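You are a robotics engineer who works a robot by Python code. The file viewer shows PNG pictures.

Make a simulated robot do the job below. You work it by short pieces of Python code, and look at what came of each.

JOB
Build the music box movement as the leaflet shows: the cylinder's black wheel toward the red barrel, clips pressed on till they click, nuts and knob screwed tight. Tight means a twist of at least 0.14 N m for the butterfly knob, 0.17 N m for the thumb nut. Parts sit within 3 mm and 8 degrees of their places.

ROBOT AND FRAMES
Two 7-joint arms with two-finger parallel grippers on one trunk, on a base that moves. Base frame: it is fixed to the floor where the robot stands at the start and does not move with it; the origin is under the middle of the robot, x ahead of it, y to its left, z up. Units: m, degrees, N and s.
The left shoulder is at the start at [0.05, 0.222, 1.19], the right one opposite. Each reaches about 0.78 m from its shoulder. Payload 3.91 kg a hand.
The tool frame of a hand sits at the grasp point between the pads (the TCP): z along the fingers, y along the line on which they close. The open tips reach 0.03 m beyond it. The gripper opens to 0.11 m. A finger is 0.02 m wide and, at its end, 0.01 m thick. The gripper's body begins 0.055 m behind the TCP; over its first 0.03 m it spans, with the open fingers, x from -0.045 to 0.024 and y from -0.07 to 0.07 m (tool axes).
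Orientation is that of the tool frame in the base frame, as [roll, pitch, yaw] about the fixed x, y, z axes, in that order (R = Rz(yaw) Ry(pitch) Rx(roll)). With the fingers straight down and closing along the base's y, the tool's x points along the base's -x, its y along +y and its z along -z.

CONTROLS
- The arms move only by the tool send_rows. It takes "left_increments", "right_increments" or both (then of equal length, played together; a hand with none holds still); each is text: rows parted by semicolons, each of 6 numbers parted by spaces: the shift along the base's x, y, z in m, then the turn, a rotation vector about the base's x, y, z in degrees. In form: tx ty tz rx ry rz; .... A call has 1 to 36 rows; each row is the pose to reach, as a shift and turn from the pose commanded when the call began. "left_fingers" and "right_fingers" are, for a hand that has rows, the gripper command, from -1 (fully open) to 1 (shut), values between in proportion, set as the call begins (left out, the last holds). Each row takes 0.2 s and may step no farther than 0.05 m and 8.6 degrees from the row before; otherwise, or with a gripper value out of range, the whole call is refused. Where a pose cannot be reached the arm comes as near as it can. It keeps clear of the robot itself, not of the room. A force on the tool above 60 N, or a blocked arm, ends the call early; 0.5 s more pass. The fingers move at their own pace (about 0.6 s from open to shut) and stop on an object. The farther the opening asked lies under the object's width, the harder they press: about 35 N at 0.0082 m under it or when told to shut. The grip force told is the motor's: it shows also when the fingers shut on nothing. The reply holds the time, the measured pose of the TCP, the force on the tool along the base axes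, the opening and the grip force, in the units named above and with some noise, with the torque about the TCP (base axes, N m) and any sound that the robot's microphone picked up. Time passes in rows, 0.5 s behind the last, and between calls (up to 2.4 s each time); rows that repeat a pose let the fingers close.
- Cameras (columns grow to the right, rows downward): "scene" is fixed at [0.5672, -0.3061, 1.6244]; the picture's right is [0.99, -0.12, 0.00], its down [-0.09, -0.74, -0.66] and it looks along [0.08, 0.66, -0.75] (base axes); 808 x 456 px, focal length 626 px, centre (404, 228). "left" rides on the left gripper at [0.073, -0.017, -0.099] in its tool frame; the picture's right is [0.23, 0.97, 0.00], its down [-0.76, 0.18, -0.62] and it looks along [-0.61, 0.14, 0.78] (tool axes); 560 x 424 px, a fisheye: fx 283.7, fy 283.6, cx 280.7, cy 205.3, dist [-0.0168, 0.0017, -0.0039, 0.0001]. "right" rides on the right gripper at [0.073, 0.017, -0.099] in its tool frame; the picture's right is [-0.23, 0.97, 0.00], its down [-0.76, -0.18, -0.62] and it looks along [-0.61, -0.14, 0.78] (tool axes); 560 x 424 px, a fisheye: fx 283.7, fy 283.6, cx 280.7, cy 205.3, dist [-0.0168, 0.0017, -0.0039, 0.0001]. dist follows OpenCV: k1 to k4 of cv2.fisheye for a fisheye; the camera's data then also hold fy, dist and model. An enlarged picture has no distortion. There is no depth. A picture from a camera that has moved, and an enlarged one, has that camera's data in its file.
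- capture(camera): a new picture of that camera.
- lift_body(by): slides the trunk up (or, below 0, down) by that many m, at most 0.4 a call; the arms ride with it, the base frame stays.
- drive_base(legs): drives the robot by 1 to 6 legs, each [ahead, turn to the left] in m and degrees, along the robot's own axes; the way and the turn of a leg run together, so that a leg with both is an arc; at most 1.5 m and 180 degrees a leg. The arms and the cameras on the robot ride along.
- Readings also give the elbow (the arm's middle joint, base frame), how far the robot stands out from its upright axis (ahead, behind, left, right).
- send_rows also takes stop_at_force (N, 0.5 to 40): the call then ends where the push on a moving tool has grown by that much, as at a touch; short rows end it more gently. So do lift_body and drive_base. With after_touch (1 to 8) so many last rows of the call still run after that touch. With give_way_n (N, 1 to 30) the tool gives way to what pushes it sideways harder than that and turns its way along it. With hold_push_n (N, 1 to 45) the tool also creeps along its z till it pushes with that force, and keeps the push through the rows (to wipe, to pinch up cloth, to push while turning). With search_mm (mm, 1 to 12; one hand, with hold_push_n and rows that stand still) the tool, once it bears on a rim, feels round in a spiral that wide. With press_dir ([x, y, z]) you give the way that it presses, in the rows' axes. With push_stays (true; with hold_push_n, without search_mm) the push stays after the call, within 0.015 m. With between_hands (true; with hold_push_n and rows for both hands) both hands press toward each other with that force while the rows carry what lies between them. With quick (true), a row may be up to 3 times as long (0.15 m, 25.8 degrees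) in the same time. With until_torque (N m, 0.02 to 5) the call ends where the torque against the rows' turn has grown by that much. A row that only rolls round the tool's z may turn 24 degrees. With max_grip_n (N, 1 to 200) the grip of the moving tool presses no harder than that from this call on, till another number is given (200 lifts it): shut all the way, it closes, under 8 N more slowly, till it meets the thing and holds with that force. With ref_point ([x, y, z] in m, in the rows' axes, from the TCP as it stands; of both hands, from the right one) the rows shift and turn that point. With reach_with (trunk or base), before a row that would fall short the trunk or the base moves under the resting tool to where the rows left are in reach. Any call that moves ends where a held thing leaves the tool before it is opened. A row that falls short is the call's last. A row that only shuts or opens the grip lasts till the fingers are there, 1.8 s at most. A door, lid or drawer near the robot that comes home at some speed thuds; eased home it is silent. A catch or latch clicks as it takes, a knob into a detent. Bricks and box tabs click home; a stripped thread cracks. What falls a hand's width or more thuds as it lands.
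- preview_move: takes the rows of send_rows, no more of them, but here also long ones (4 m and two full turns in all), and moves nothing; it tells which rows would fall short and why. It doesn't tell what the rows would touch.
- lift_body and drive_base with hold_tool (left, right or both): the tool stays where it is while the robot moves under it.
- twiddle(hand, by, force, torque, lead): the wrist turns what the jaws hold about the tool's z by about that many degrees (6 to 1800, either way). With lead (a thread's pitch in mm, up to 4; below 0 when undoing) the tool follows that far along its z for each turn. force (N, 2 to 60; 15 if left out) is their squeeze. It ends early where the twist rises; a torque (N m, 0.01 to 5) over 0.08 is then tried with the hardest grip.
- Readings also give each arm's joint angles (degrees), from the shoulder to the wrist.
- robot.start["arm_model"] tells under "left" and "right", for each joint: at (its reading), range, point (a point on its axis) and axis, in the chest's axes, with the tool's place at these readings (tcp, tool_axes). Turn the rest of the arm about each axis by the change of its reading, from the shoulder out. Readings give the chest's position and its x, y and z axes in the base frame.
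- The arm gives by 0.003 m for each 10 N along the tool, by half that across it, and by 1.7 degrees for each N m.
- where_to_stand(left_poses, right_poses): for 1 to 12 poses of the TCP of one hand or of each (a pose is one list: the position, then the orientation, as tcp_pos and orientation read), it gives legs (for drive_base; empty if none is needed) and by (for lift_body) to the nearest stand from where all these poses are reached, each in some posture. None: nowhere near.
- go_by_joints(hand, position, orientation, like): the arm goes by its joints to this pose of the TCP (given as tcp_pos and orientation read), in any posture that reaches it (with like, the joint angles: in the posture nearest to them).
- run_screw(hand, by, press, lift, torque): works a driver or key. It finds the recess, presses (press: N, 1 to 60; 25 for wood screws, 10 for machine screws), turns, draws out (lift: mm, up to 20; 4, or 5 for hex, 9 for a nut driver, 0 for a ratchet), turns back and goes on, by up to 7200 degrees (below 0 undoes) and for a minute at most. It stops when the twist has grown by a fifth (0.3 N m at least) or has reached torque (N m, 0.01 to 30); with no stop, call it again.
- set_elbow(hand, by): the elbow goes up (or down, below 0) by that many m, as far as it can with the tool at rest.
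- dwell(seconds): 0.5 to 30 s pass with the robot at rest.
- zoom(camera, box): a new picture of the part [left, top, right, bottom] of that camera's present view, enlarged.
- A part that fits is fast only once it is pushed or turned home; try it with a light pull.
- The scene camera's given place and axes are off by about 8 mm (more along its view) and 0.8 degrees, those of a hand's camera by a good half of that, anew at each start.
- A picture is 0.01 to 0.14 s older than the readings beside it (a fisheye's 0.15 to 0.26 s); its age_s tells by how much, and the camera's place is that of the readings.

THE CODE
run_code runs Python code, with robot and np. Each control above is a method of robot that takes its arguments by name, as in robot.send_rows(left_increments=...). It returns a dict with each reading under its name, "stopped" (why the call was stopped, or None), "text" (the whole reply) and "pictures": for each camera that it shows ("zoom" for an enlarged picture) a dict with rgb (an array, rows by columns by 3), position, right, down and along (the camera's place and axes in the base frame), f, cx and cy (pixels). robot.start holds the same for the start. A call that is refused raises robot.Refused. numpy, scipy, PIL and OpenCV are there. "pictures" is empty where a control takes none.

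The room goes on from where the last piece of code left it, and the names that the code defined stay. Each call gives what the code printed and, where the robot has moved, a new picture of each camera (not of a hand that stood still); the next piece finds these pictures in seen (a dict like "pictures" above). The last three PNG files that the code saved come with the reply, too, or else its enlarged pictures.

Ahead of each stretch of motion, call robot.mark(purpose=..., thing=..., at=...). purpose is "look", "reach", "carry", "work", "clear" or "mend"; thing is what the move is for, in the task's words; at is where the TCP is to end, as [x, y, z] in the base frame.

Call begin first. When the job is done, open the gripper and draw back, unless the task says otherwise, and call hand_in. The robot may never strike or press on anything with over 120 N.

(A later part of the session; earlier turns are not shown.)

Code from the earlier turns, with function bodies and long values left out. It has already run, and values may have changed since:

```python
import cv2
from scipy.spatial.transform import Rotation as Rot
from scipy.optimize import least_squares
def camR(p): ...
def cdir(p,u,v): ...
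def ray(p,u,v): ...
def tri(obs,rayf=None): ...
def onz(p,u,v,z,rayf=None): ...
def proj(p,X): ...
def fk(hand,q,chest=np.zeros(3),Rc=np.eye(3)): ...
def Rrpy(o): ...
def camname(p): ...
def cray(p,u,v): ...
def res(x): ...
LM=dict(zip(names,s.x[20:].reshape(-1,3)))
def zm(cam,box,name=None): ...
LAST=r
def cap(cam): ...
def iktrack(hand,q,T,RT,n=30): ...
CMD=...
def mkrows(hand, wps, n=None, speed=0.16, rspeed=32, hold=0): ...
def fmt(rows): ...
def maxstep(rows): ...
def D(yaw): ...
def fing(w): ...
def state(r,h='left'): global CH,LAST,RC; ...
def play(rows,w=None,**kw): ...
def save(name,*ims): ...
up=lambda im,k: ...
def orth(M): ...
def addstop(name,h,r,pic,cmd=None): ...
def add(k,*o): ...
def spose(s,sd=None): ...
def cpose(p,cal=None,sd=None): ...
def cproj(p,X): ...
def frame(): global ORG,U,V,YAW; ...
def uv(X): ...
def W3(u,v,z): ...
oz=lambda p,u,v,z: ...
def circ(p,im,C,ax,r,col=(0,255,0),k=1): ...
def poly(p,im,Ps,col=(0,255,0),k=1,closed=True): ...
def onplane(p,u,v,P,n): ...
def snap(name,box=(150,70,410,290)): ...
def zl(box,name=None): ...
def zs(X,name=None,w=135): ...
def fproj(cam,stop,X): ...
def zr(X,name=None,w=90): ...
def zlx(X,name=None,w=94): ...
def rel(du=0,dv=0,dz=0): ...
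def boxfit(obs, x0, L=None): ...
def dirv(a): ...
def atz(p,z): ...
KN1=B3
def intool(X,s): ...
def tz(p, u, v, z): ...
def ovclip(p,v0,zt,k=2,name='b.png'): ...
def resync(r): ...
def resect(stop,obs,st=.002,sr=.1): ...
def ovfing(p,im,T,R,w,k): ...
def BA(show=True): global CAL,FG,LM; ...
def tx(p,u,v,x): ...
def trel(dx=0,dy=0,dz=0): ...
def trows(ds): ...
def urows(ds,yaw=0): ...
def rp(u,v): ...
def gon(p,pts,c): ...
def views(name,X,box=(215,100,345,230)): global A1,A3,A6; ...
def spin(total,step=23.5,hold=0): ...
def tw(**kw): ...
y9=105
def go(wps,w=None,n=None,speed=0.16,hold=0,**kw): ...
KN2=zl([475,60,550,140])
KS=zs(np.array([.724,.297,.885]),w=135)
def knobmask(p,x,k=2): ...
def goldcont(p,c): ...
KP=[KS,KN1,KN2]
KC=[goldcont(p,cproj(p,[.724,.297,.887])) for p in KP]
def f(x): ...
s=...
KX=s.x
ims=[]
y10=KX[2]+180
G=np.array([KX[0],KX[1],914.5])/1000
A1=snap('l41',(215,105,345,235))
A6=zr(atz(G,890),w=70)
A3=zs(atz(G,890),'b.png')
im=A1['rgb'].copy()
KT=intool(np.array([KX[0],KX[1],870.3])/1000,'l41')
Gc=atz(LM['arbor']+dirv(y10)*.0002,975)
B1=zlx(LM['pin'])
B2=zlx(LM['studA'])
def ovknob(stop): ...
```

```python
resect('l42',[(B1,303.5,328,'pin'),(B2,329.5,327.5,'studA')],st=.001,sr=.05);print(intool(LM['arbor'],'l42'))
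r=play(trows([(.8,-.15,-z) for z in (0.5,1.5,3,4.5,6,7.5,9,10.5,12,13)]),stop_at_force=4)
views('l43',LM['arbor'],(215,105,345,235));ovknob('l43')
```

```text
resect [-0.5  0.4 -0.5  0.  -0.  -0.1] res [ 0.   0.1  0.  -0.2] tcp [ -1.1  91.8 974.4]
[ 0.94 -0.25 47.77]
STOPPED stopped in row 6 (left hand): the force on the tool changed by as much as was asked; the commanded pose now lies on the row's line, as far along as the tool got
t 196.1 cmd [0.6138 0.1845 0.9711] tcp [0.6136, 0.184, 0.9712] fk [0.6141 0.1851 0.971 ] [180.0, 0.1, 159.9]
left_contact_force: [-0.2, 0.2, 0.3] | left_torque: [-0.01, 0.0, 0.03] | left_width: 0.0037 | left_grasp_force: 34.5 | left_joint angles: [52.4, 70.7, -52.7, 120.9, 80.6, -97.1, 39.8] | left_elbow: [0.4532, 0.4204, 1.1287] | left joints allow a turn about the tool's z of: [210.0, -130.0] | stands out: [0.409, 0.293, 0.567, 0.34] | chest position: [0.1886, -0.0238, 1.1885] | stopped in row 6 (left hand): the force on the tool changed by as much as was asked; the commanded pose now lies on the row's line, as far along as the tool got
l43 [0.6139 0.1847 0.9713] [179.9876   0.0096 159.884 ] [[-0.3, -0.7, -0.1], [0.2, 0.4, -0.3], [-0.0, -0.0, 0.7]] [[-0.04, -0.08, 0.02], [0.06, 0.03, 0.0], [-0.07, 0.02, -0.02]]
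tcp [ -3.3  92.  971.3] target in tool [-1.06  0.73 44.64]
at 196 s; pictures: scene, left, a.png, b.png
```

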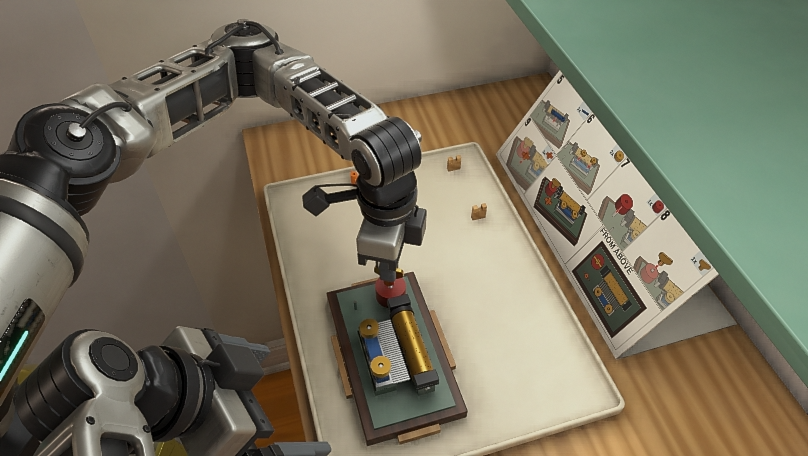

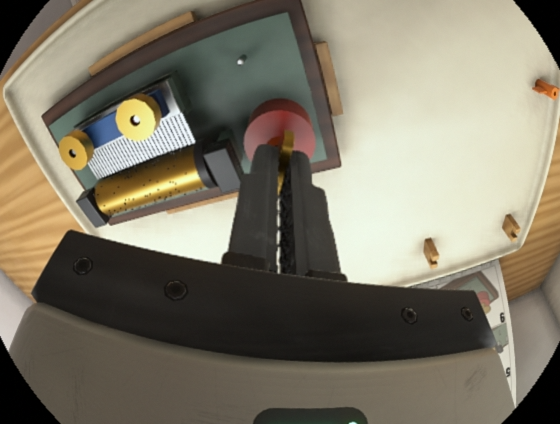

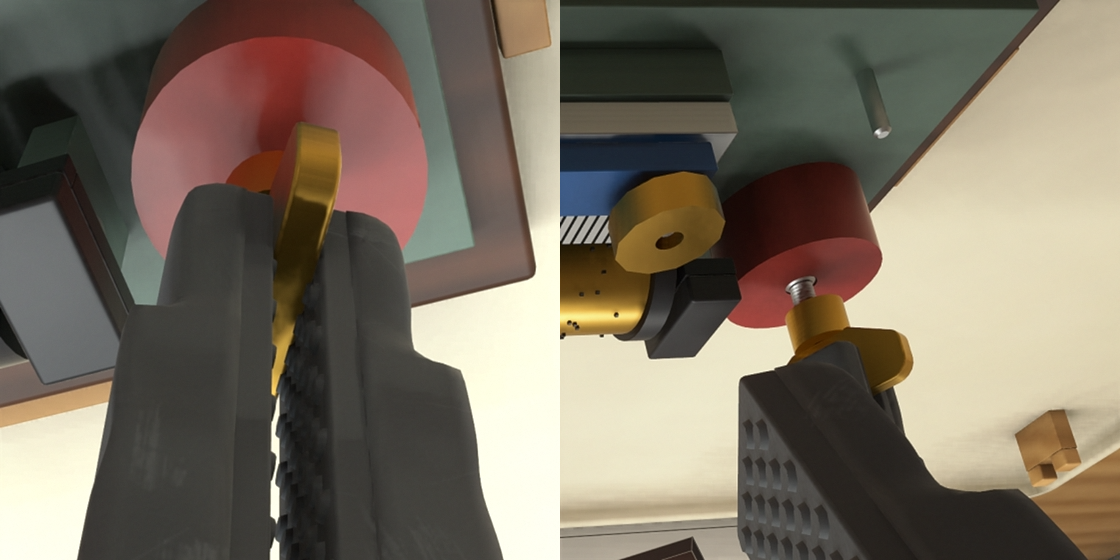

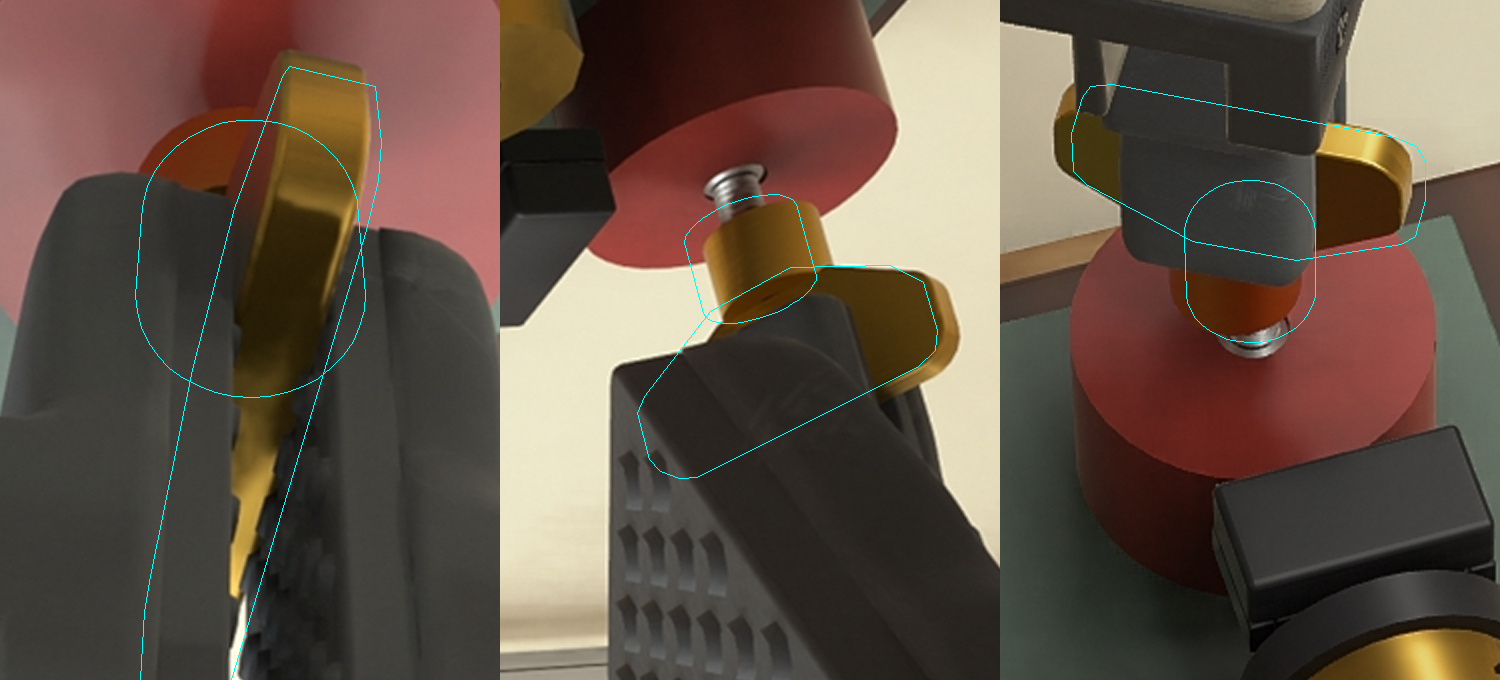

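```python
r=play(trows([(-.9,.1,.8),(-1.8,.25,.8),(-1.8,.25,0)]+[(-1.8,.25,-z) for z in (1.5,3,4.5,6,7.5,9)]),stop_at_force=4)
views('l44',LM['arbor'],(215,105,345,235));ovknob('l44')
```

```text
STOPPED stopped in row 8 (left hand): the force on the tool changed by as much as was asked; the commanded pose now lies on the row's line, as far along as the tool got
t 198.1 cmd [0.6162 0.1851 0.966 ] tcp [0.6159, 0.1854, 0.9664] fk [0.6164 0.1848 0.9656] [179.9, 0.1, 159.9]
left_contact_force: [-0.1, 1.0, 0.8] | left_torque: [0.04, -0.02, -0.02] | left_width: 0.0037 | left_grasp_force: 35.0 | left_joint angles: [51.9, 70.3, -53.1, 120.3, 79.7, -96.5, 39.5] | left_elbow: [0.4509, 0.4208, 1.1265] | left joints allow a turn about the tool's z of: [210.0, -130.0] | stands out: [0.411, 0.293, 0.567, 0.34] | chest position: [0.1886, -0.0237, 1.1886] | stopped in row 8 (left hand): the force on the tool changed by as much as was asked; the commanded pose now lies on the row's line, as far along as the tool got
l44 [0.6161 0.1849 0.9659] [179.8882   0.0438 159.8839] [[-0.2, 0.5, 0.5], [0.3, -0.1, -0.4], [-0.5, -0.3, 0.2]] [[-0.03, -0.05, 0.02], [0.03, 0.01, -0.0], [-0.03, 0.03, -0.01]]
tcp [ -1.2  91.8 965.9] target in tool [ 0.94 -0.26 39.27]
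at 198 s; pictures: scene, left, a.png, b.png
```

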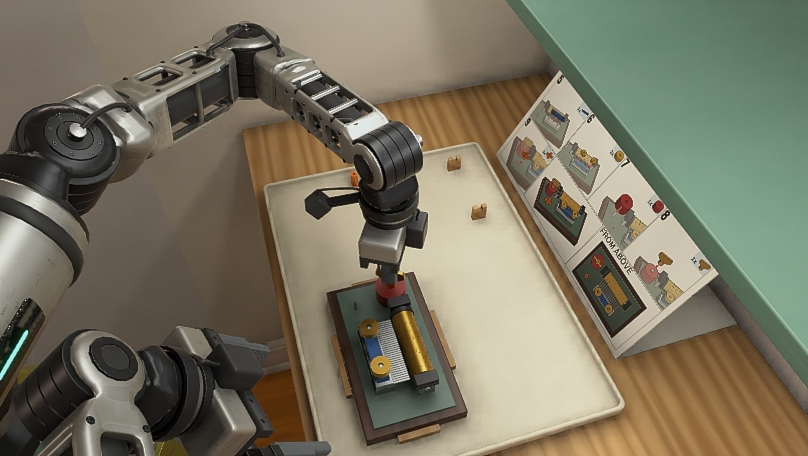

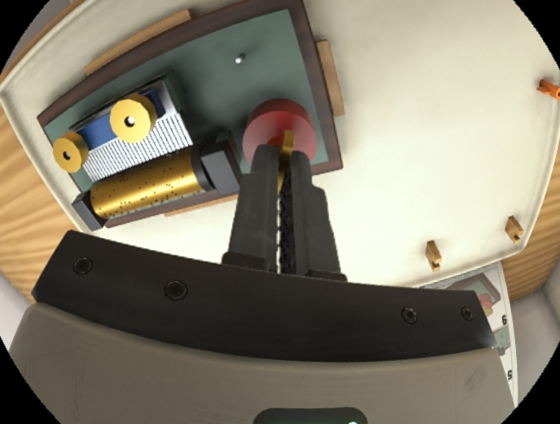

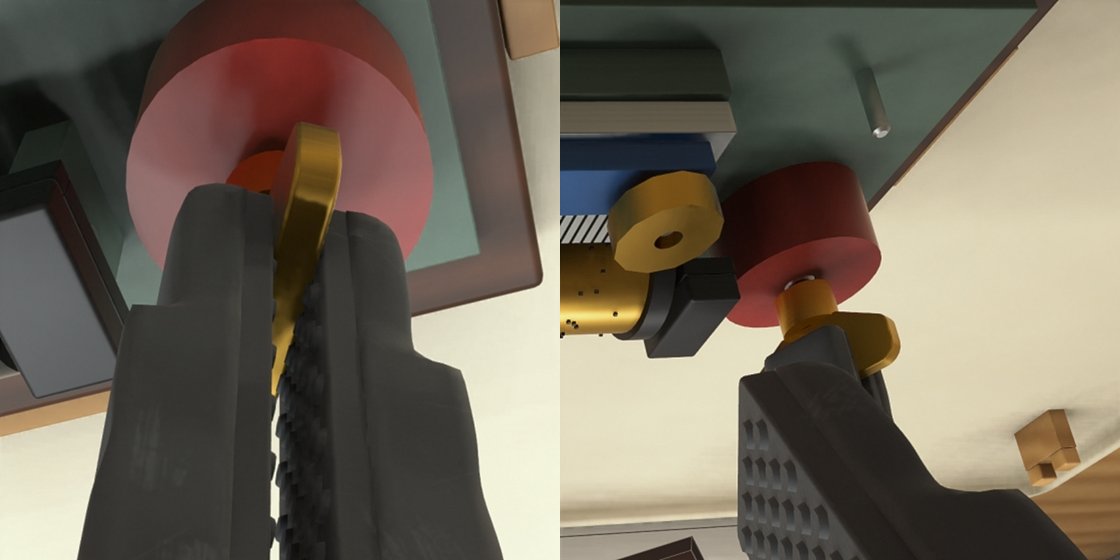

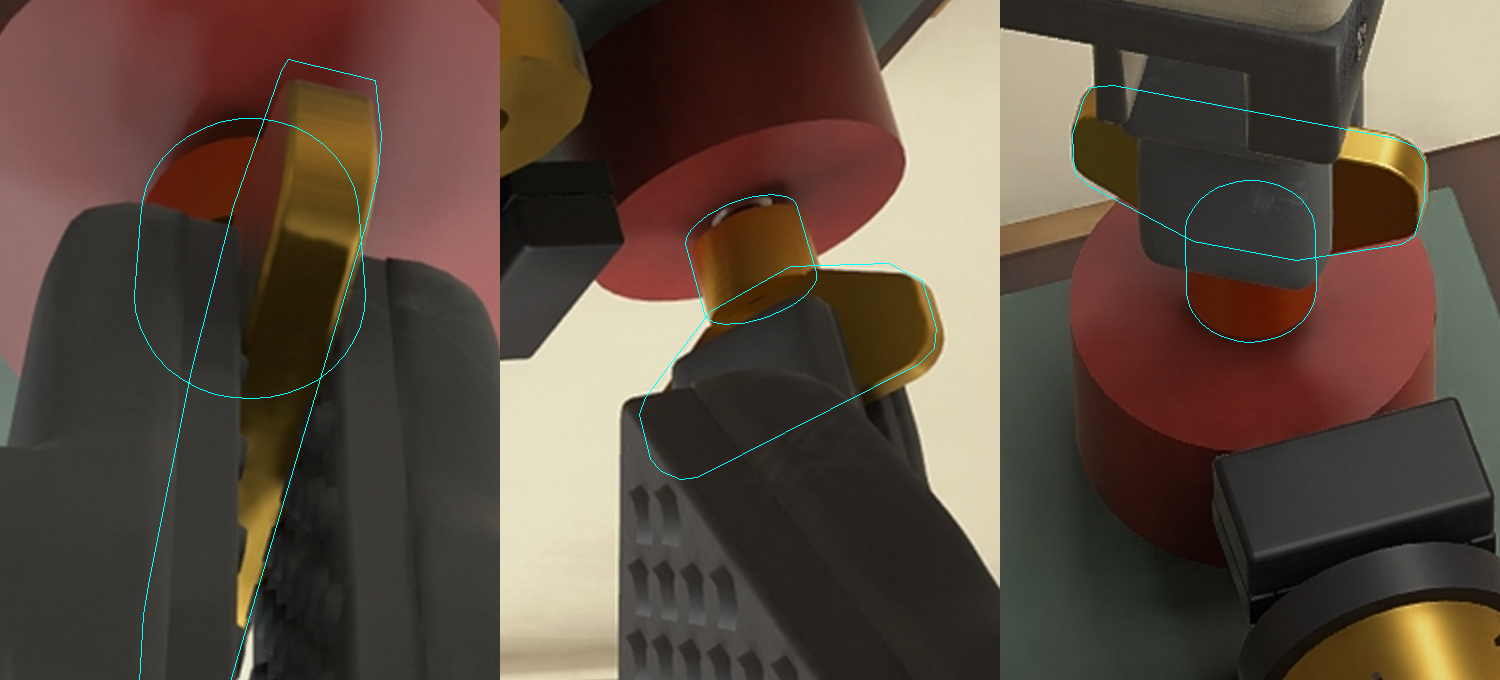

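```python
robot.mark(purpose='work',thing='butterfly knob',at=atz(LM['arbor'],962).tolist())
GAP=[]
def gap(tag):
    p=zr(atz(LM['arbor'],922),w=90);im=up(p['rgb'][235:355,185:305],4);GAP.append((tag,p,im));save('c.png',*[g[2] for g in GAP[-4:]])
gap(0)
r=play(spin(203),hold_push_n=4,until_torque=0.12);TURN=203
views('l45',LM['arbor'],(215,105,345,235));gap(TURN)
```

```text
t 200.6 cmd [0.6162 0.1851 0.966 ] tcp [0.6155, 0.1856, 0.9659] fk [0.6153 0.1847 0.9654] [-179.8, 0.1, -43.2]
left_contact_force: [-2.2, 3.4, 4.8] | left_torque: [-0.04, 0.03, 0.05] | left_width: 0.0037 | left_grasp_force: 34.9 | left_joint angles: [54.4, 70.8, -56.2, 120.3, 80.2, -95.5, -163.4] | left_elbow: [0.4563, 0.4215, 1.1325] | left joints allow a turn about the tool's z of: [10.0, -340.0] | stands out: [0.46, 0.293, 0.567, 0.34] | chest position: [0.1876, -0.0236, 1.1888]
l45 [0.6153 0.185  0.9659] [-179.818     0.1111  -43.2589] [[0.2, 0.6, -0.0], [-0.0, -0.3, -0.5], [-0.1, -0.0, 1.1]] [[0.01, -0.02, 0.06], [-0.01, -0.0, -0.03], [0.01, 0.02, -0.0]]
tcp [ -1.9  92.  965.9] target in tool [-0.1   0.17 39.26]
at 201 s; pictures: scene, left, b.png, a.png, c.png
```

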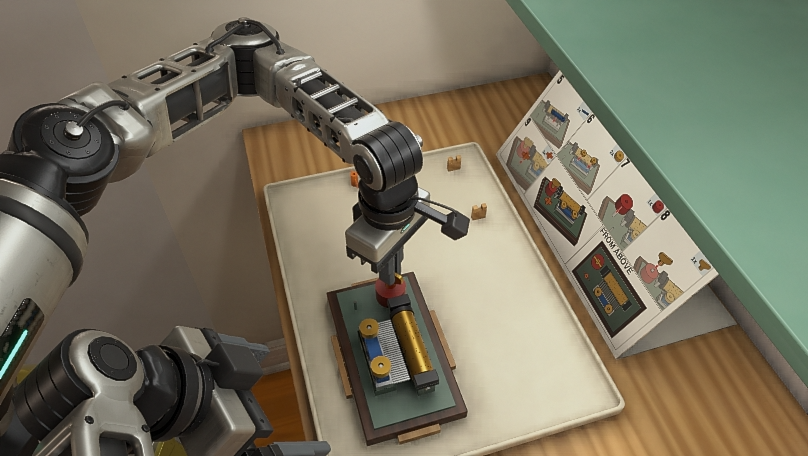

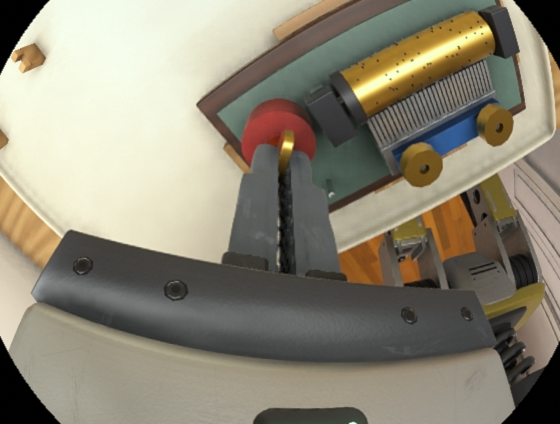

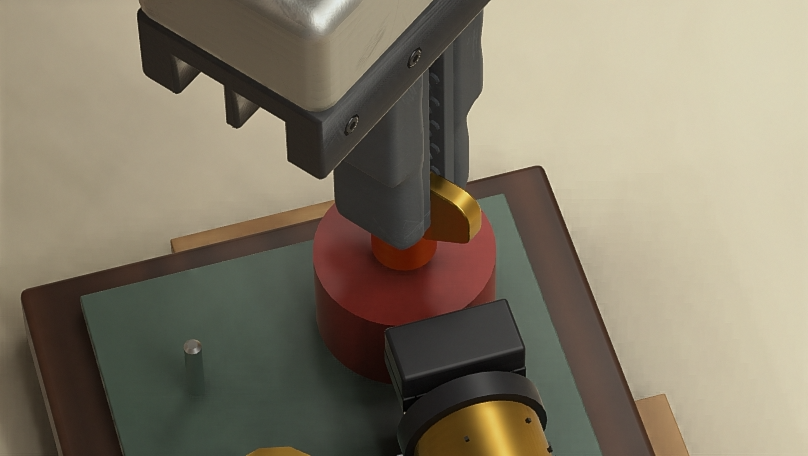

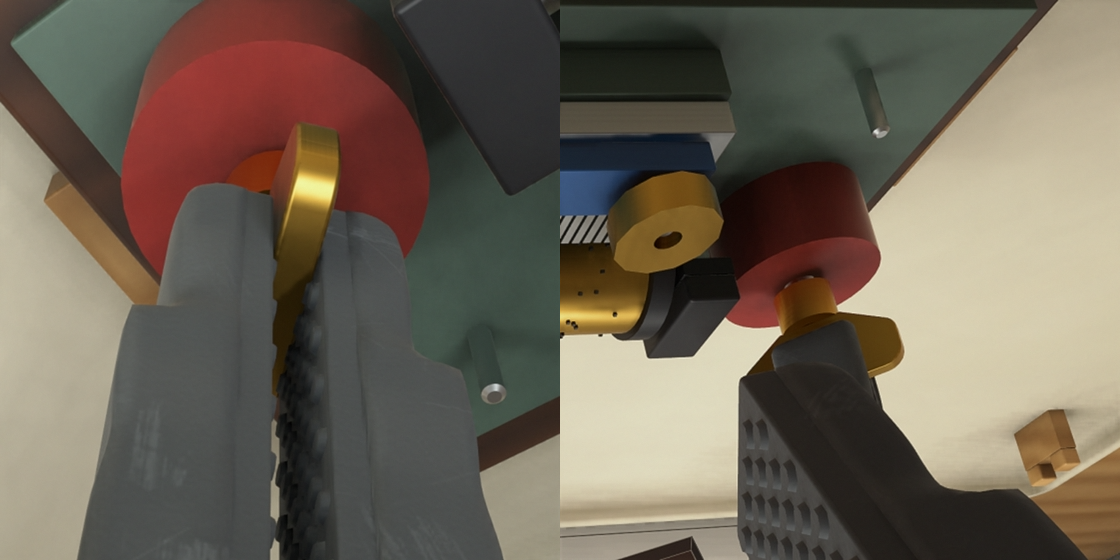

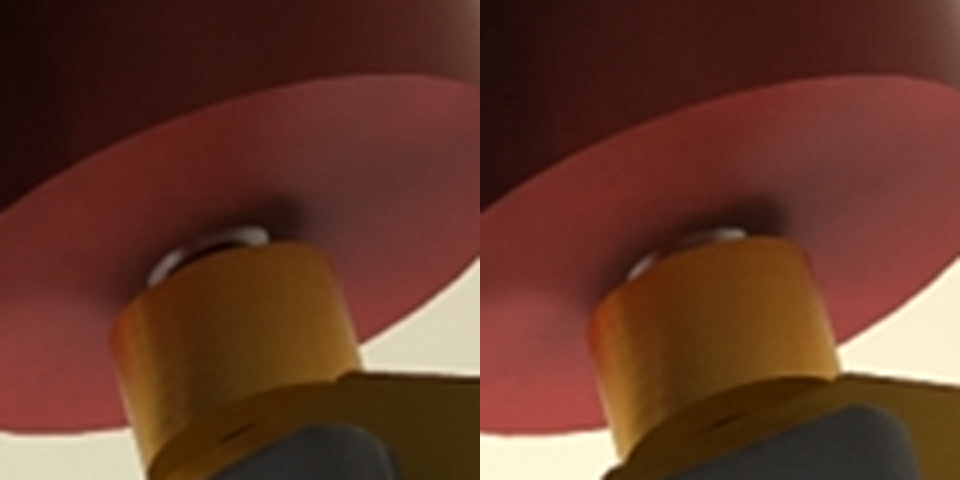

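```python
def back(a,shift=(0,0,0)):
    rows=np.vstack([np.zeros((2,6)),spin(-a)]);rows[:,:3]=np.array(shift)/1000
    return play(rows,w=0.052)
print(robot.preview_move(left_increments=fmt(spin(-270)))['text'])
r=back(270,(-.3,.4,1.2))
views('l46',LM['arbor'],(200,95,360,255))
```

```text
every row is in reach
t 203.8 cmd [0.6159 0.1855 0.9672] tcp [0.6146, 0.1845, 0.9654] fk [0.6157 0.1843 0.9655] [-180.0, 0.0, -133.1]
left_contact_force: [-0.7, -0.6, 0.5] | left_torque: [0.02, -0.02, -0.01] | left_width: 0.0523 | left_grasp_force: 0.1 | left_joint angles: [46.9, 69.0, -47.2, 120.4, 78.5, -98.5, 106.1] | left_elbow: [0.4506, 0.4221, 1.1172] | left joints allow a turn about the tool's z of: [280.0, -70.0] | stands out: [0.423, 0.293, 0.565, 0.34] | chest position: [0.1886, -0.024, 1.1891]
l46 [0.6153 0.184  0.9655] [-179.9835    0.0023 -133.101 ] [[-0.7, 0.5, -0.1], [0.4, 0.3, -0.0], [-0.1, -1.0, 0.2]] [[0.01, 0.01, 0.0], [-0.0, -0.0, -0.01], [-0.0, -0.01, 0.02]]
tcp [ -2.   91.1 965.5] target in tool [-0.62  0.82 38.89]
at 204 s; pictures: scene, left, b.png, a.png
```

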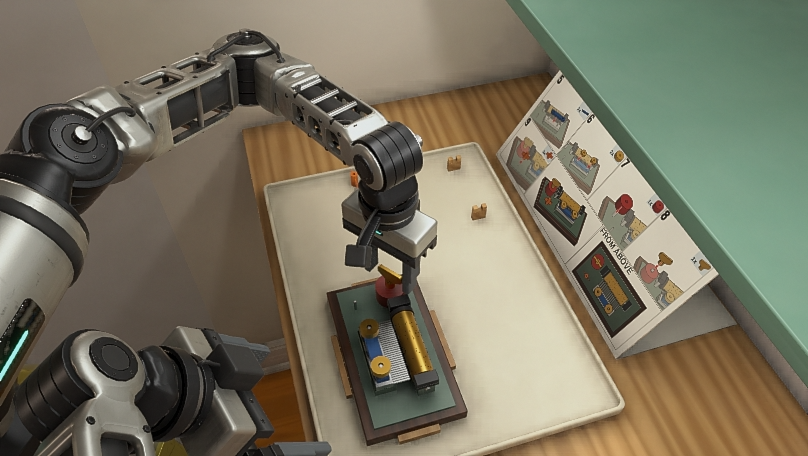

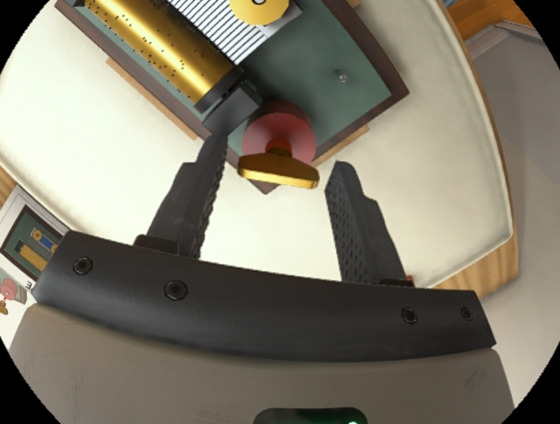

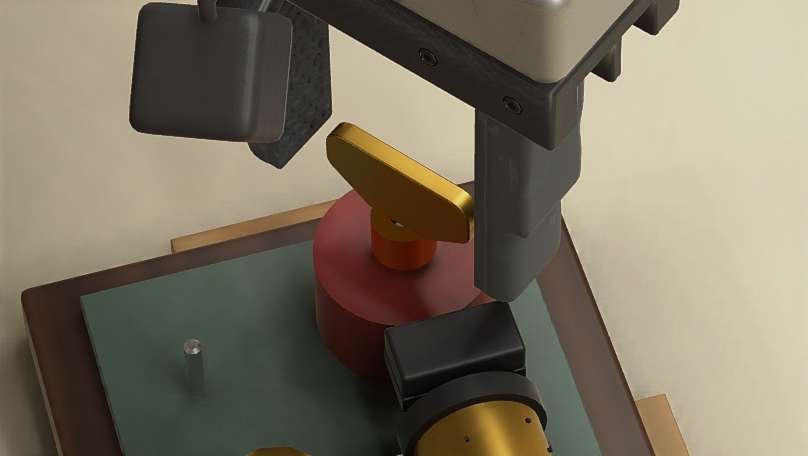

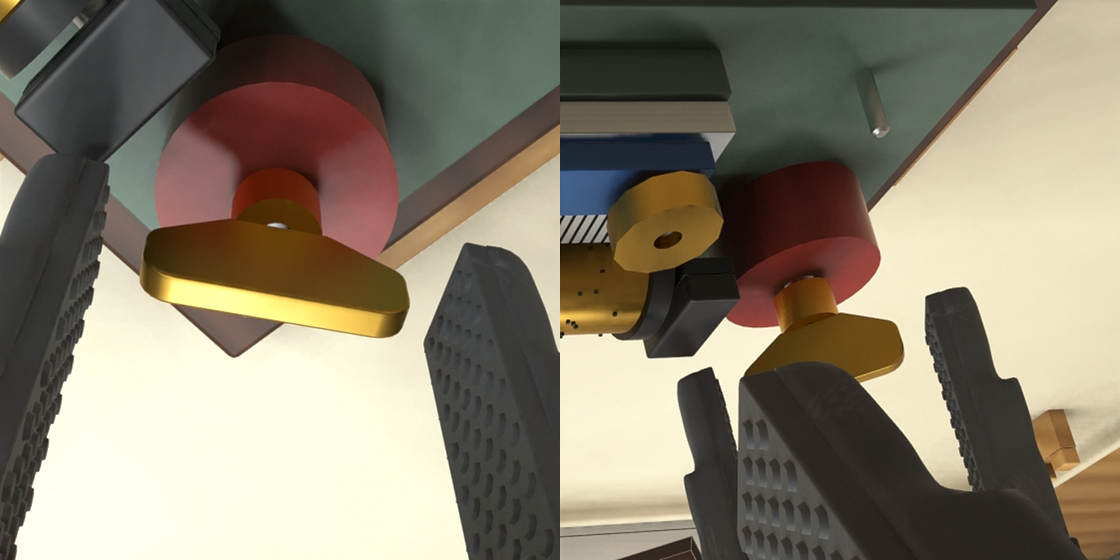

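```python
def stroke(a,step=23.5,tq=0.12):
    global TURN
    play(np.zeros((1,6)),w=0);j=LAST['left_orientation'][2]
    r=play(spin(a,step),hold_push_n=2,until_torque=tq);TURN+=(j-r['left_orientation'][2]+10)%360-10;gap(TURN);print('TURN',TURN);return r
r=stroke(270)
if not r['stopped']:
    r=back(270,(0,.2,.5));r=stroke(270)
views('l47',LM['arbor'],(200,95,360,255));save('c.png',*[g[2] for g in GAP[-4:]])
```

```text
t 204.7 cmd [0.6159 0.1855 0.9672] tcp [0.6147, 0.1843, 0.9654] fk [0.6157 0.1843 0.9655] [179.9, 0.0, -133.2]
left_contact_force: [0.7, 0.9, 0.4] | left_mean force: [0.04, -0.04, -0.11] | left_torque: [0.02, 0.01, -0.04] | left_width: 0.0389 | left_grasp_force: 34.7 | left_joint angles: [46.9, 69.0, -47.2, 120.4, 78.5, -98.5, 106.1] | left_elbow: [0.4513, 0.4219, 1.1179] | left joints allow a turn about the tool's z of: [280.0, -70.0] | stands out: [0.423, 0.293, 0.565, 0.34] | chest position: [0.1886, -0.024, 1.1891]
t 207.8 cmd [0.6159 0.1855 0.9672] tcp [0.6161, 0.1836, 0.9648] fk [0.6161 0.1837 0.9647] [180.0, -0.1, -43.2]
left_contact_force: [3.3, -0.7, 3.2] | left_torque: [-0.03, 0.03, 0.02] | left_width: 0.0389 | left_grasp_force: 35.4 | left_joint angles: [51.9, 70.6, -53.5, 120.5, 79.7, -95.7, -163.6] | left_elbow: [0.4512, 0.4249, 1.1285] | left joints allow a turn about the tool's z of: [0.0, -340.0] | stands out: [0.46, 0.293, 0.567, 0.34] | chest position: [0.1888, -0.0242, 1.1892]
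TURN 473.0
t 211.7 cmd [0.6159 0.1857 0.9677] tcp [0.6166, 0.1847, 0.9636] fk [0.6164 0.1853 0.9639] [180.0, 0.0, -133.2]
left_contact_force: [0.5, 0.3, -0.6] | left_torque: [-0.02, 0.0, -0.02] | left_width: 0.0517 | left_grasp_force: 0.0 | left_joint angles: [42.9, 67.6, -42.4, 120.4, 77.2, -100.5, 105.6] | left_elbow: [0.4499, 0.4173, 1.106] | left joints allow a turn about the tool's z of: [270.0, -70.0] | stands out: [0.423, 0.293, 0.564, 0.34] | chest position: [0.1895, -0.0235, 1.1883]
t 212.4 cmd [0.6159 0.1857 0.9677] tcp [0.617, 0.1843, 0.9636] fk [0.6169 0.1855 0.9639] [-179.9, 0.0, -133.2]
left_contact_force: [1.0, 0.4, 0.7] | left_mean force: [0.62, -0.41, 0.1] | left_torque: [-0.01, -0.03, -0.03] | left_width: 0.0037 | left_grasp_force: 34.9 | left_joint angles: [42.9, 67.6, -42.4, 120.3, 77.2, -100.5, 105.6] | left_elbow: [0.4499, 0.4184, 1.1062] | left joints allow a turn about the tool's z of: [270.0, -70.0] | stands out: [0.424, 0.293, 0.564, 0.34] | chest position: [0.1896, -0.0235, 1.1884]
t 215.5 cmd [0.6159 0.1857 0.9677] tcp [0.6144, 0.1852, 0.9624] fk [0.6165 0.1851 0.9633] [-179.9, 0.0, -43.4]
left_contact_force: [-0.3, 0.5, 3.5] | left_torque: [0.02, 0.0, 0.05] | left_width: 0.0037 | left_grasp_force: 35.5 | left_joint angles: [49.8, 70.0, -51.1, 120.4, 79.1, -96.8, -163.8] | left_elbow: [0.4535, 0.4201, 1.1245] | left joints allow a turn about the tool's z of: [0.0, -340.0] | stands out: [0.46, 0.293, 0.566, 0.34] | chest position: [0.1894, -0.0236, 1.1884]
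TURN 743.2
l47 [0.6156 0.1851 0.9629] [-179.9036   -0.0082  -43.2991] [[-1.2, 0.1, -0.5], [0.9, 0.0, 0.4], [-0.7, -0.1, -0.3]] [[0.01, 0.0, -0.1], [-0.02, 0.01, 0.05], [0.03, -0.02, 0.01]]
tcp [ -1.6  92.1 962.9] target in tool [-0.3   0.4  36.26]
at 216 s; pictures: scene, left, b.png, a.png, c.png
```

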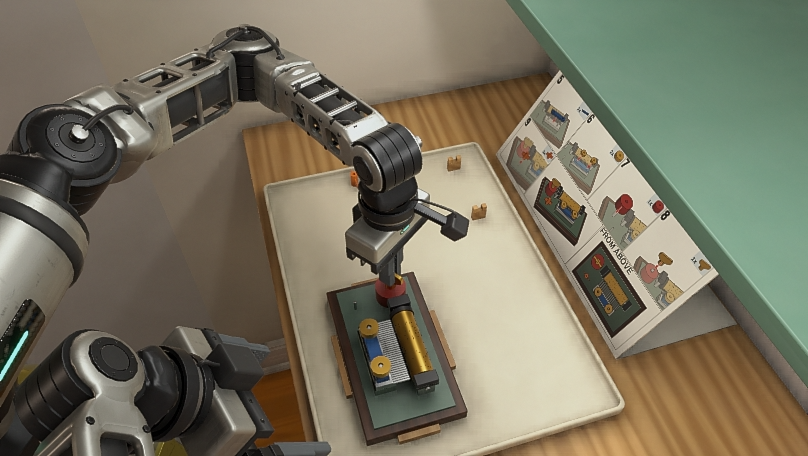

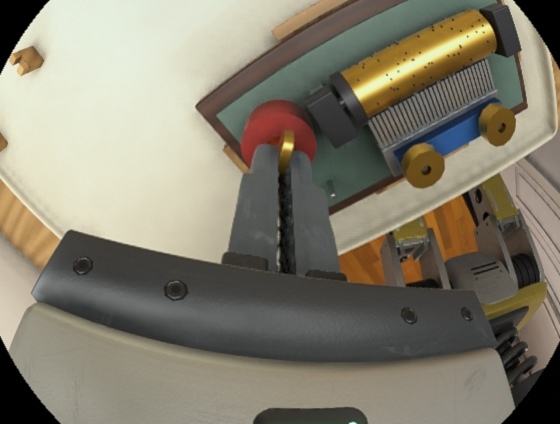

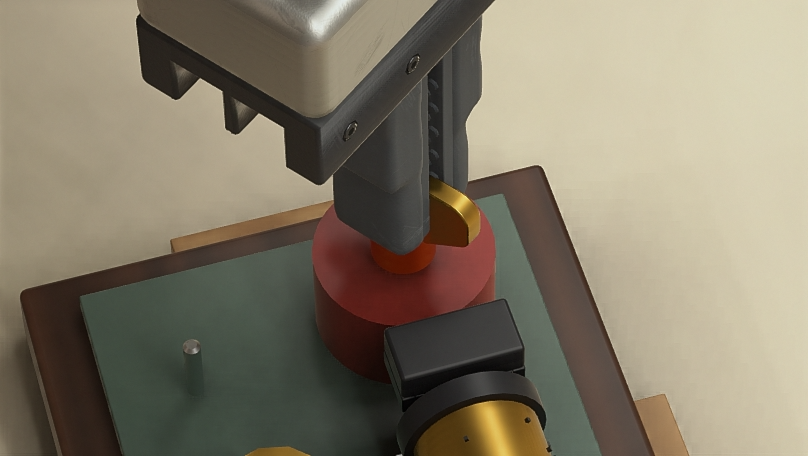

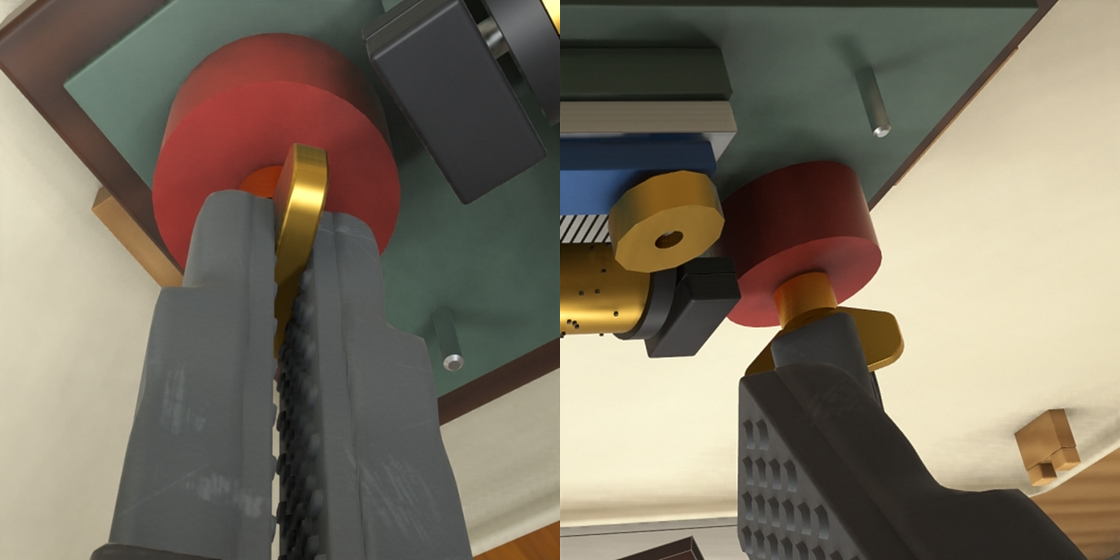

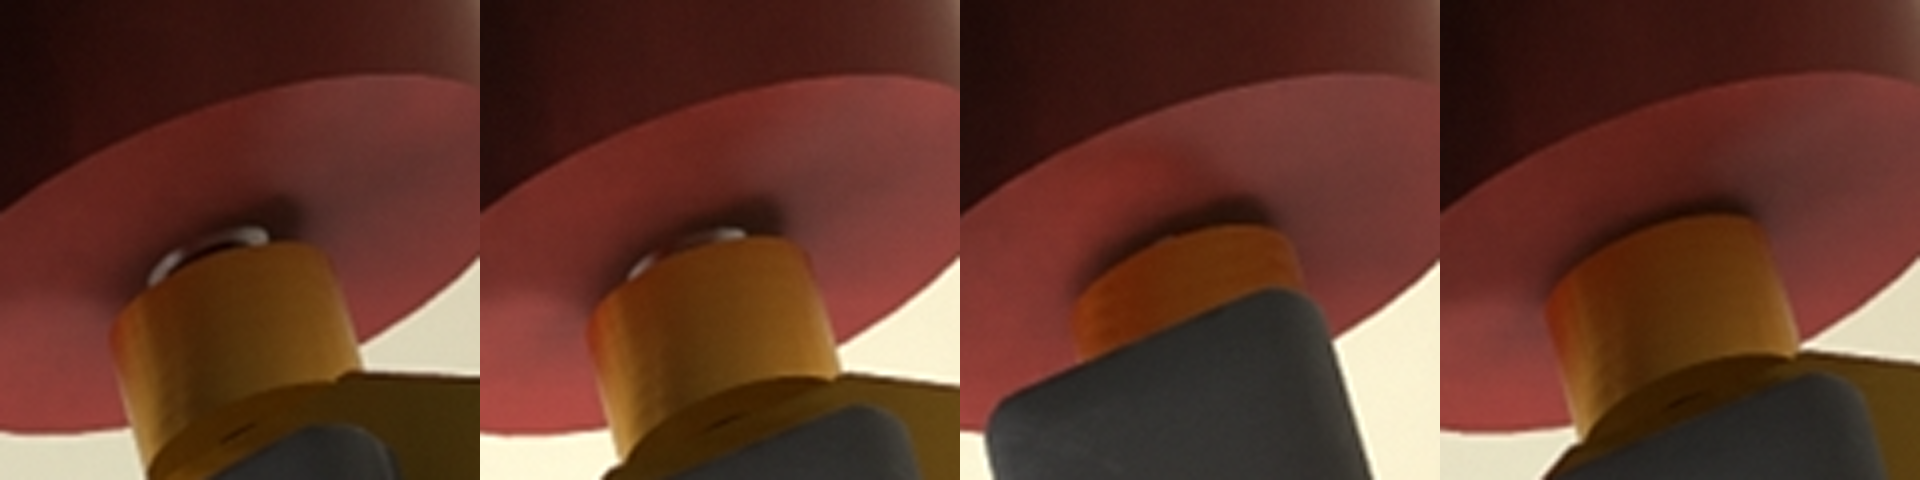

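```python
p=GAP[-1][1]
def topy(z,r):
    t=np.linspace(0,2*np.pi,200);P=np.array([atz(LM['arbor']+dirv(np.degrees(a))*r/1000,z) for a in t]);q=cproj(p,P);return ((q[:,1].min()-235)*4).round(1),((q[:,1].max()-235)*4).round(1)
print([(z,topy(z,20.7)) for z in (916,916.5,917)]);print([(z,topy(z,7.45)) for z in (916.5,917,918,919,920,921)],topy(916.5,3.8))
```

```text
[(916, (np.float64(58.5), np.float64(415.5))), (916.5, (np.float64(64.8), np.float64(421.3))), (917, (np.float64(71.2), np.float64(427.1)))]
[(916.5, (np.float64(187.4), np.float64(315.4))), (917, (np.float64(193.6), np.float64(321.4))), (918, (np.float64(206.0), np.float64(333.4))), (919, (np.float64(218.4), np.float64(345.4))), (920, (np.float64(230.8), np.float64(357.4))), (921, (np.float64(243.2), np.float64(369.5)))] (np.float64(219.7), np.float64(285.0))
at 216 s; pictures: none, as the robot has not moved
```

```python
r=back(270,(0,0,1.6));r=stroke(270,step=17)
if not r['stopped']:
    r=back(270,(0,0,1.2));r=stroke(140,step=4,tq=0.11)
views('l48',LM['arbor'],(200,95,360,255));save('c.png',*[g[2] for g in GAP[-4:]])
```

```text
t 218.7 cmd [0.6159 0.1857 0.9693] tcp [0.6146, 0.1841, 0.9632] fk [0.6143 0.1841 0.9624] [-179.9, -0.1, -133.1]
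left_contact_force: [0.5, -0.5, 0.4] | left_torque: [-0.03, -0.01, 0.02] | left_width: 0.0517 | left_grasp_force: 0.0 | left_joint angles: [39.7, 66.4, -38.9, 120.6, 75.9, -101.8, 105.4] | left_elbow: [0.4495, 0.4153, 1.1007] | left joints allow a turn about the tool's z of: [280.0, -70.0] | stands out: [0.422, 0.293, 0.562, 0.34] | chest position: [0.1883, -0.0244, 1.1891]
t 219.3 cmd [0.6159 0.1857 0.9693] tcp [0.6149, 0.1838, 0.9632] fk [0.6148 0.1838 0.9629] [-179.8, -0.1, -133.1]
left_contact_force: [0.1, -1.3, 1.0] | left_mean force: [0.61, -0.36, -0.23] | left_torque: [0.07, 0.06, -0.02] | left_width: 0.0388 | left_grasp_force: 35.2 | left_joint angles: [39.7, 66.4, -38.8, 120.6, 75.9, -101.7, 105.3] | left_elbow: [0.4495, 0.4153, 1.1007] | left joints allow a turn about the tool's z of: [280.0, -70.0] | stands out: [0.423, 0.293, 0.562, 0.34] | chest position: [0.1883, -0.0244, 1.1891]
t 223.0 cmd [0.6159 0.1857 0.9693] tcp [0.6153, 0.1848, 0.9624] fk [0.6157 0.1832 0.962 ] [-179.8, -0.3, -43.5]
left_contact_force: [4.1, -1.5, 0.0] | left_torque: [0.0, -0.05, 0.03] | left_width: 0.0388 | left_grasp_force: 35.2 | left_joint angles: [48.3, 69.6, -49.7, 120.5, 78.4, -96.9, -164.0] | left_elbow: [0.4497, 0.4191, 1.1213] | left joints allow a turn about the tool's z of: [0.0, -340.0] | stands out: [0.46, 0.293, 0.566, 0.34] | chest position: [0.1885, -0.0245, 1.1891]
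TURN 1013.6
t 226.1 cmd [0.6159 0.1857 0.9705] tcp [0.6148, 0.1857, 0.9632] fk [0.6141 0.1835 0.9617] [179.7, 0.1, -133.1]
left_contact_force: [-0.8, -0.2, 0.8] | left_torque: [-0.02, 0.01, 0.01] | left_width: 0.0519 | left_grasp_force: 0.1 | left_joint angles: [37.2, 64.5, -35.3, 120.4, 74.7, -104.2, 104.9] | left_elbow: [0.4489, 0.4102, 1.0901] | left joints allow a turn about the tool's z of: [270.0, -70.0] | stands out: [0.423, 0.293, 0.559, 0.34] | chest position: [0.1878, -0.0243, 1.1879]
t 227.3 cmd [0.6159 0.1857 0.9705] tcp [0.6148, 0.1855, 0.9632] fk [0.614  0.183  0.9623] [179.7, 0.1, -133.2]
left_contact_force: [-0.5, -0.2, 0.0] | left_mean force: [0.08, -0.01, -0.03] | left_torque: [0.0, -0.03, 0.02] | left_width: 0.0038 | left_grasp_force: 35.0 | left_joint angles: [37.3, 64.5, -35.3, 120.5, 74.8, -104.2, 104.9] | left_elbow: [0.4489, 0.4102, 1.0901] | left joints allow a turn about the tool's z of: [270.0, -70.0] | stands out: [0.423, 0.293, 0.559, 0.34] | chest position: [0.1879, -0.0242, 1.1879]
STOPPED stopped in row 14 (left hand): the torque grew by the amount asked; the commanded pose is now the measured one
t 230.6 cmd [0.6143 0.1854 0.9626] tcp [0.6144, 0.1861, 0.9631] fk [0.6142 0.1846 0.9621] [179.9, 0.1, 176.0]
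left_contact_force: [0.0, 0.5, -0.1] | left_torque: [-0.02, 0.03, -0.15] | left_width: 0.0038 | left_grasp_force: 35.1 | left_joint angles: [39.3, 66.2, -38.2, 120.6, 75.7, -102.2, 54.3] | left_elbow: [0.4491, 0.4143, 1.0968] | left joints allow a turn about the tool's z of: [220.0, -120.0] | stands out: [0.41, 0.293, 0.562, 0.34] | chest position: [0.1878, -0.0243, 1.1879] | stopped in row 14 (left hand): the torque grew by the amount asked; the commanded pose is now the measured one
TURN 1064.4
l48 [0.6144 0.1854 0.9624] [179.8698   0.1119 175.9761] [[-0.0, 0.7, 0.7], [-0.2, -0.8, -0.4], [0.4, 1.0, 0.0]] [[-0.03, 0.01, 0.02], [0.01, -0.01, 0.02], [0.0, 0.01, -0.06]]
tcp [ -2.7  92.6 962.4] target in tool [-0.68 -0.43 35.77]
at 231 s; pictures: scene, left, b.png, a.png, c.png
```

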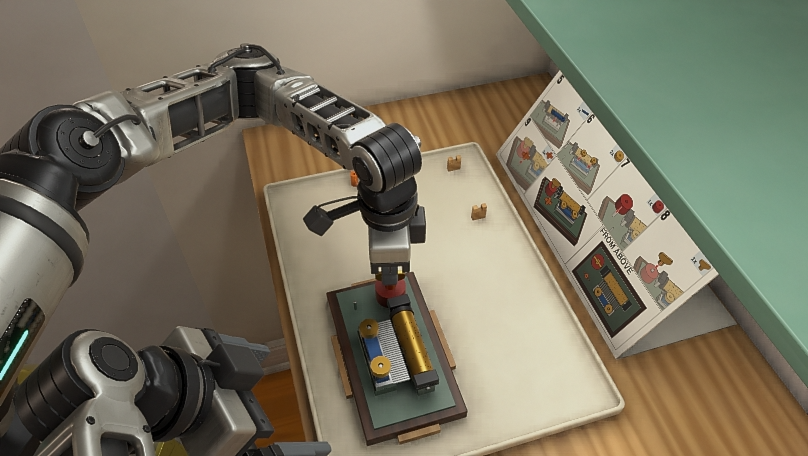

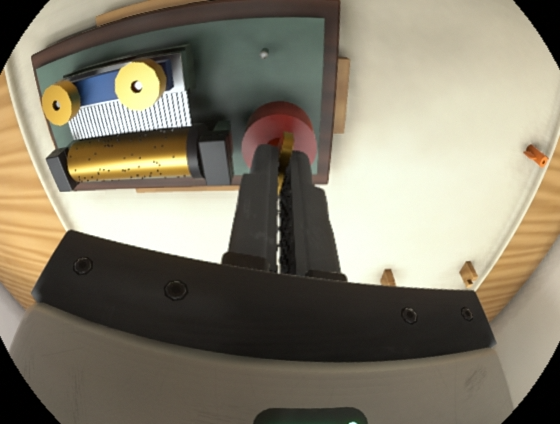

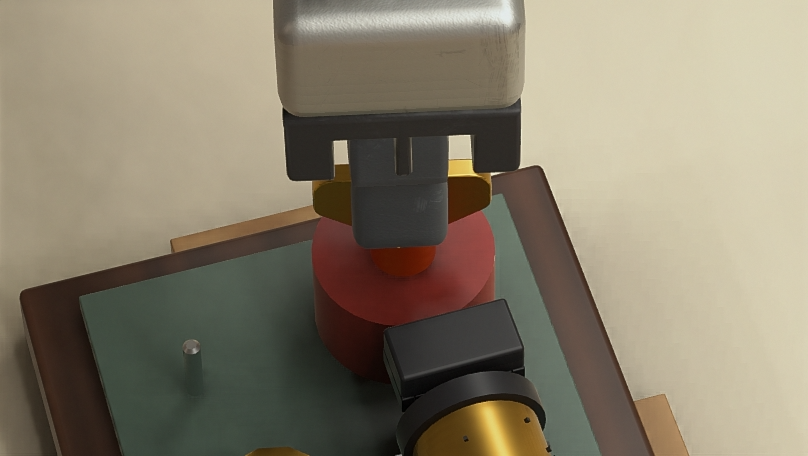

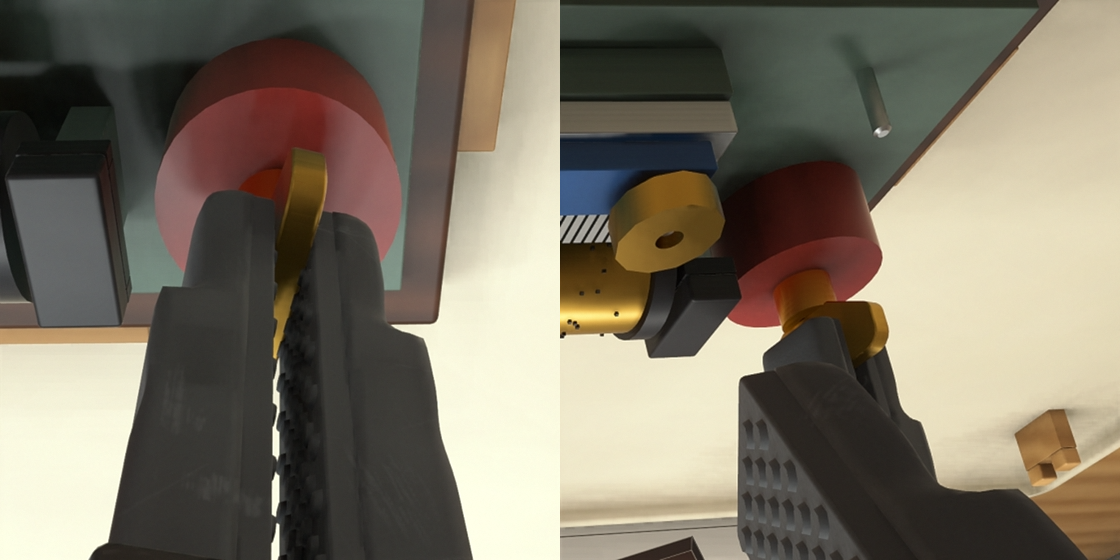

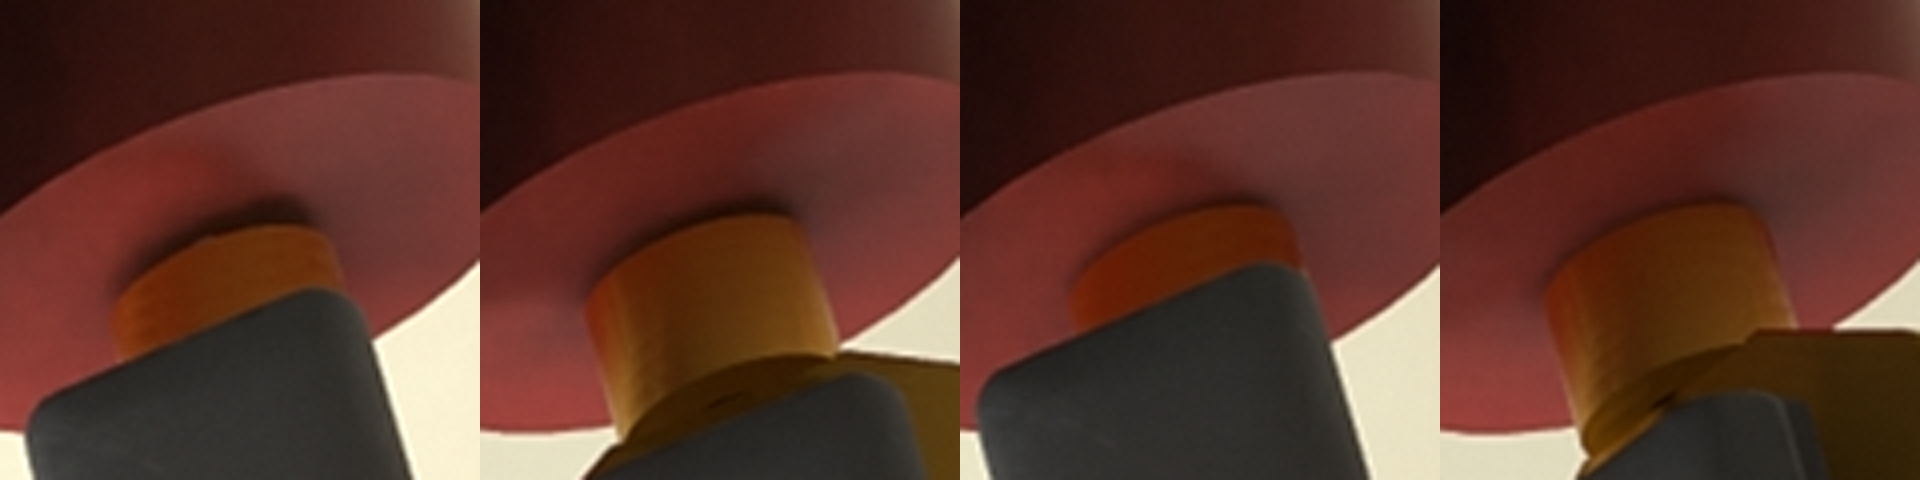

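```python
def nudge(a):
    rows=np.array([[0,0,0,0,0,-a/2],[0,0,0,0,0,-a]])
    r=robot.send_rows(left_increments=fmt(rows));CMD['left'][1]=Rot.from_rotvec([0,0,-np.radians(a)]).as_matrix()@CMD['left'][1]
    global LAST;LAST=r
    print(r['time_s'],r['left_orientation'],r['left_torque'],r['left_contact_force'],r['left_width'],r.get('heard'),r['stopped']);return r['left_torque'][2]
t=nudge(0.8)
if t<0.15: t=nudge(0.8)
```

```text
231.8 [180.0, 0.1, 175.7] [0.02, 0.02, 0.08] [0.5, -0.1, 2.3] 0.0038 None None
232.6 [180.0, 0.1, 175.3] [-0.02, 0.0, 0.16] [0.1, -0.1, 1.9] 0.0038 None None
at 233 s; pictures: scene
```

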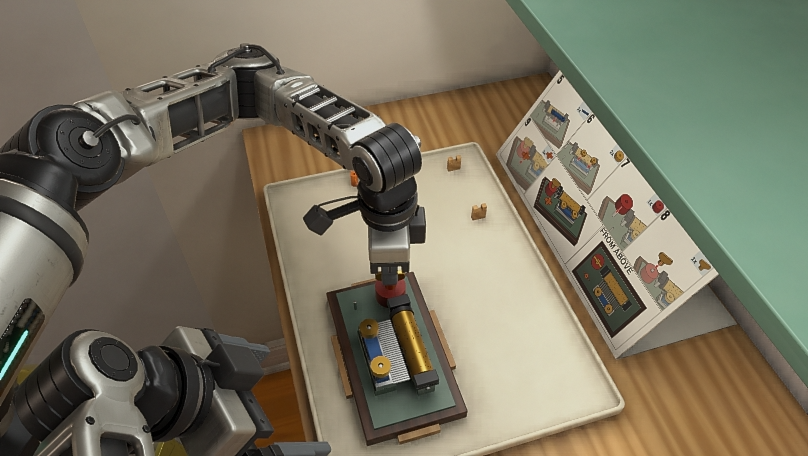

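```python
t=nudge(3)
```

```text
233.3 [180.0, 0.1, 172.2] [0.0, 0.06, 0.16] [0.0, 0.3, 2.9] 0.0038 None None
at 233 s; pictures: scene, left
```

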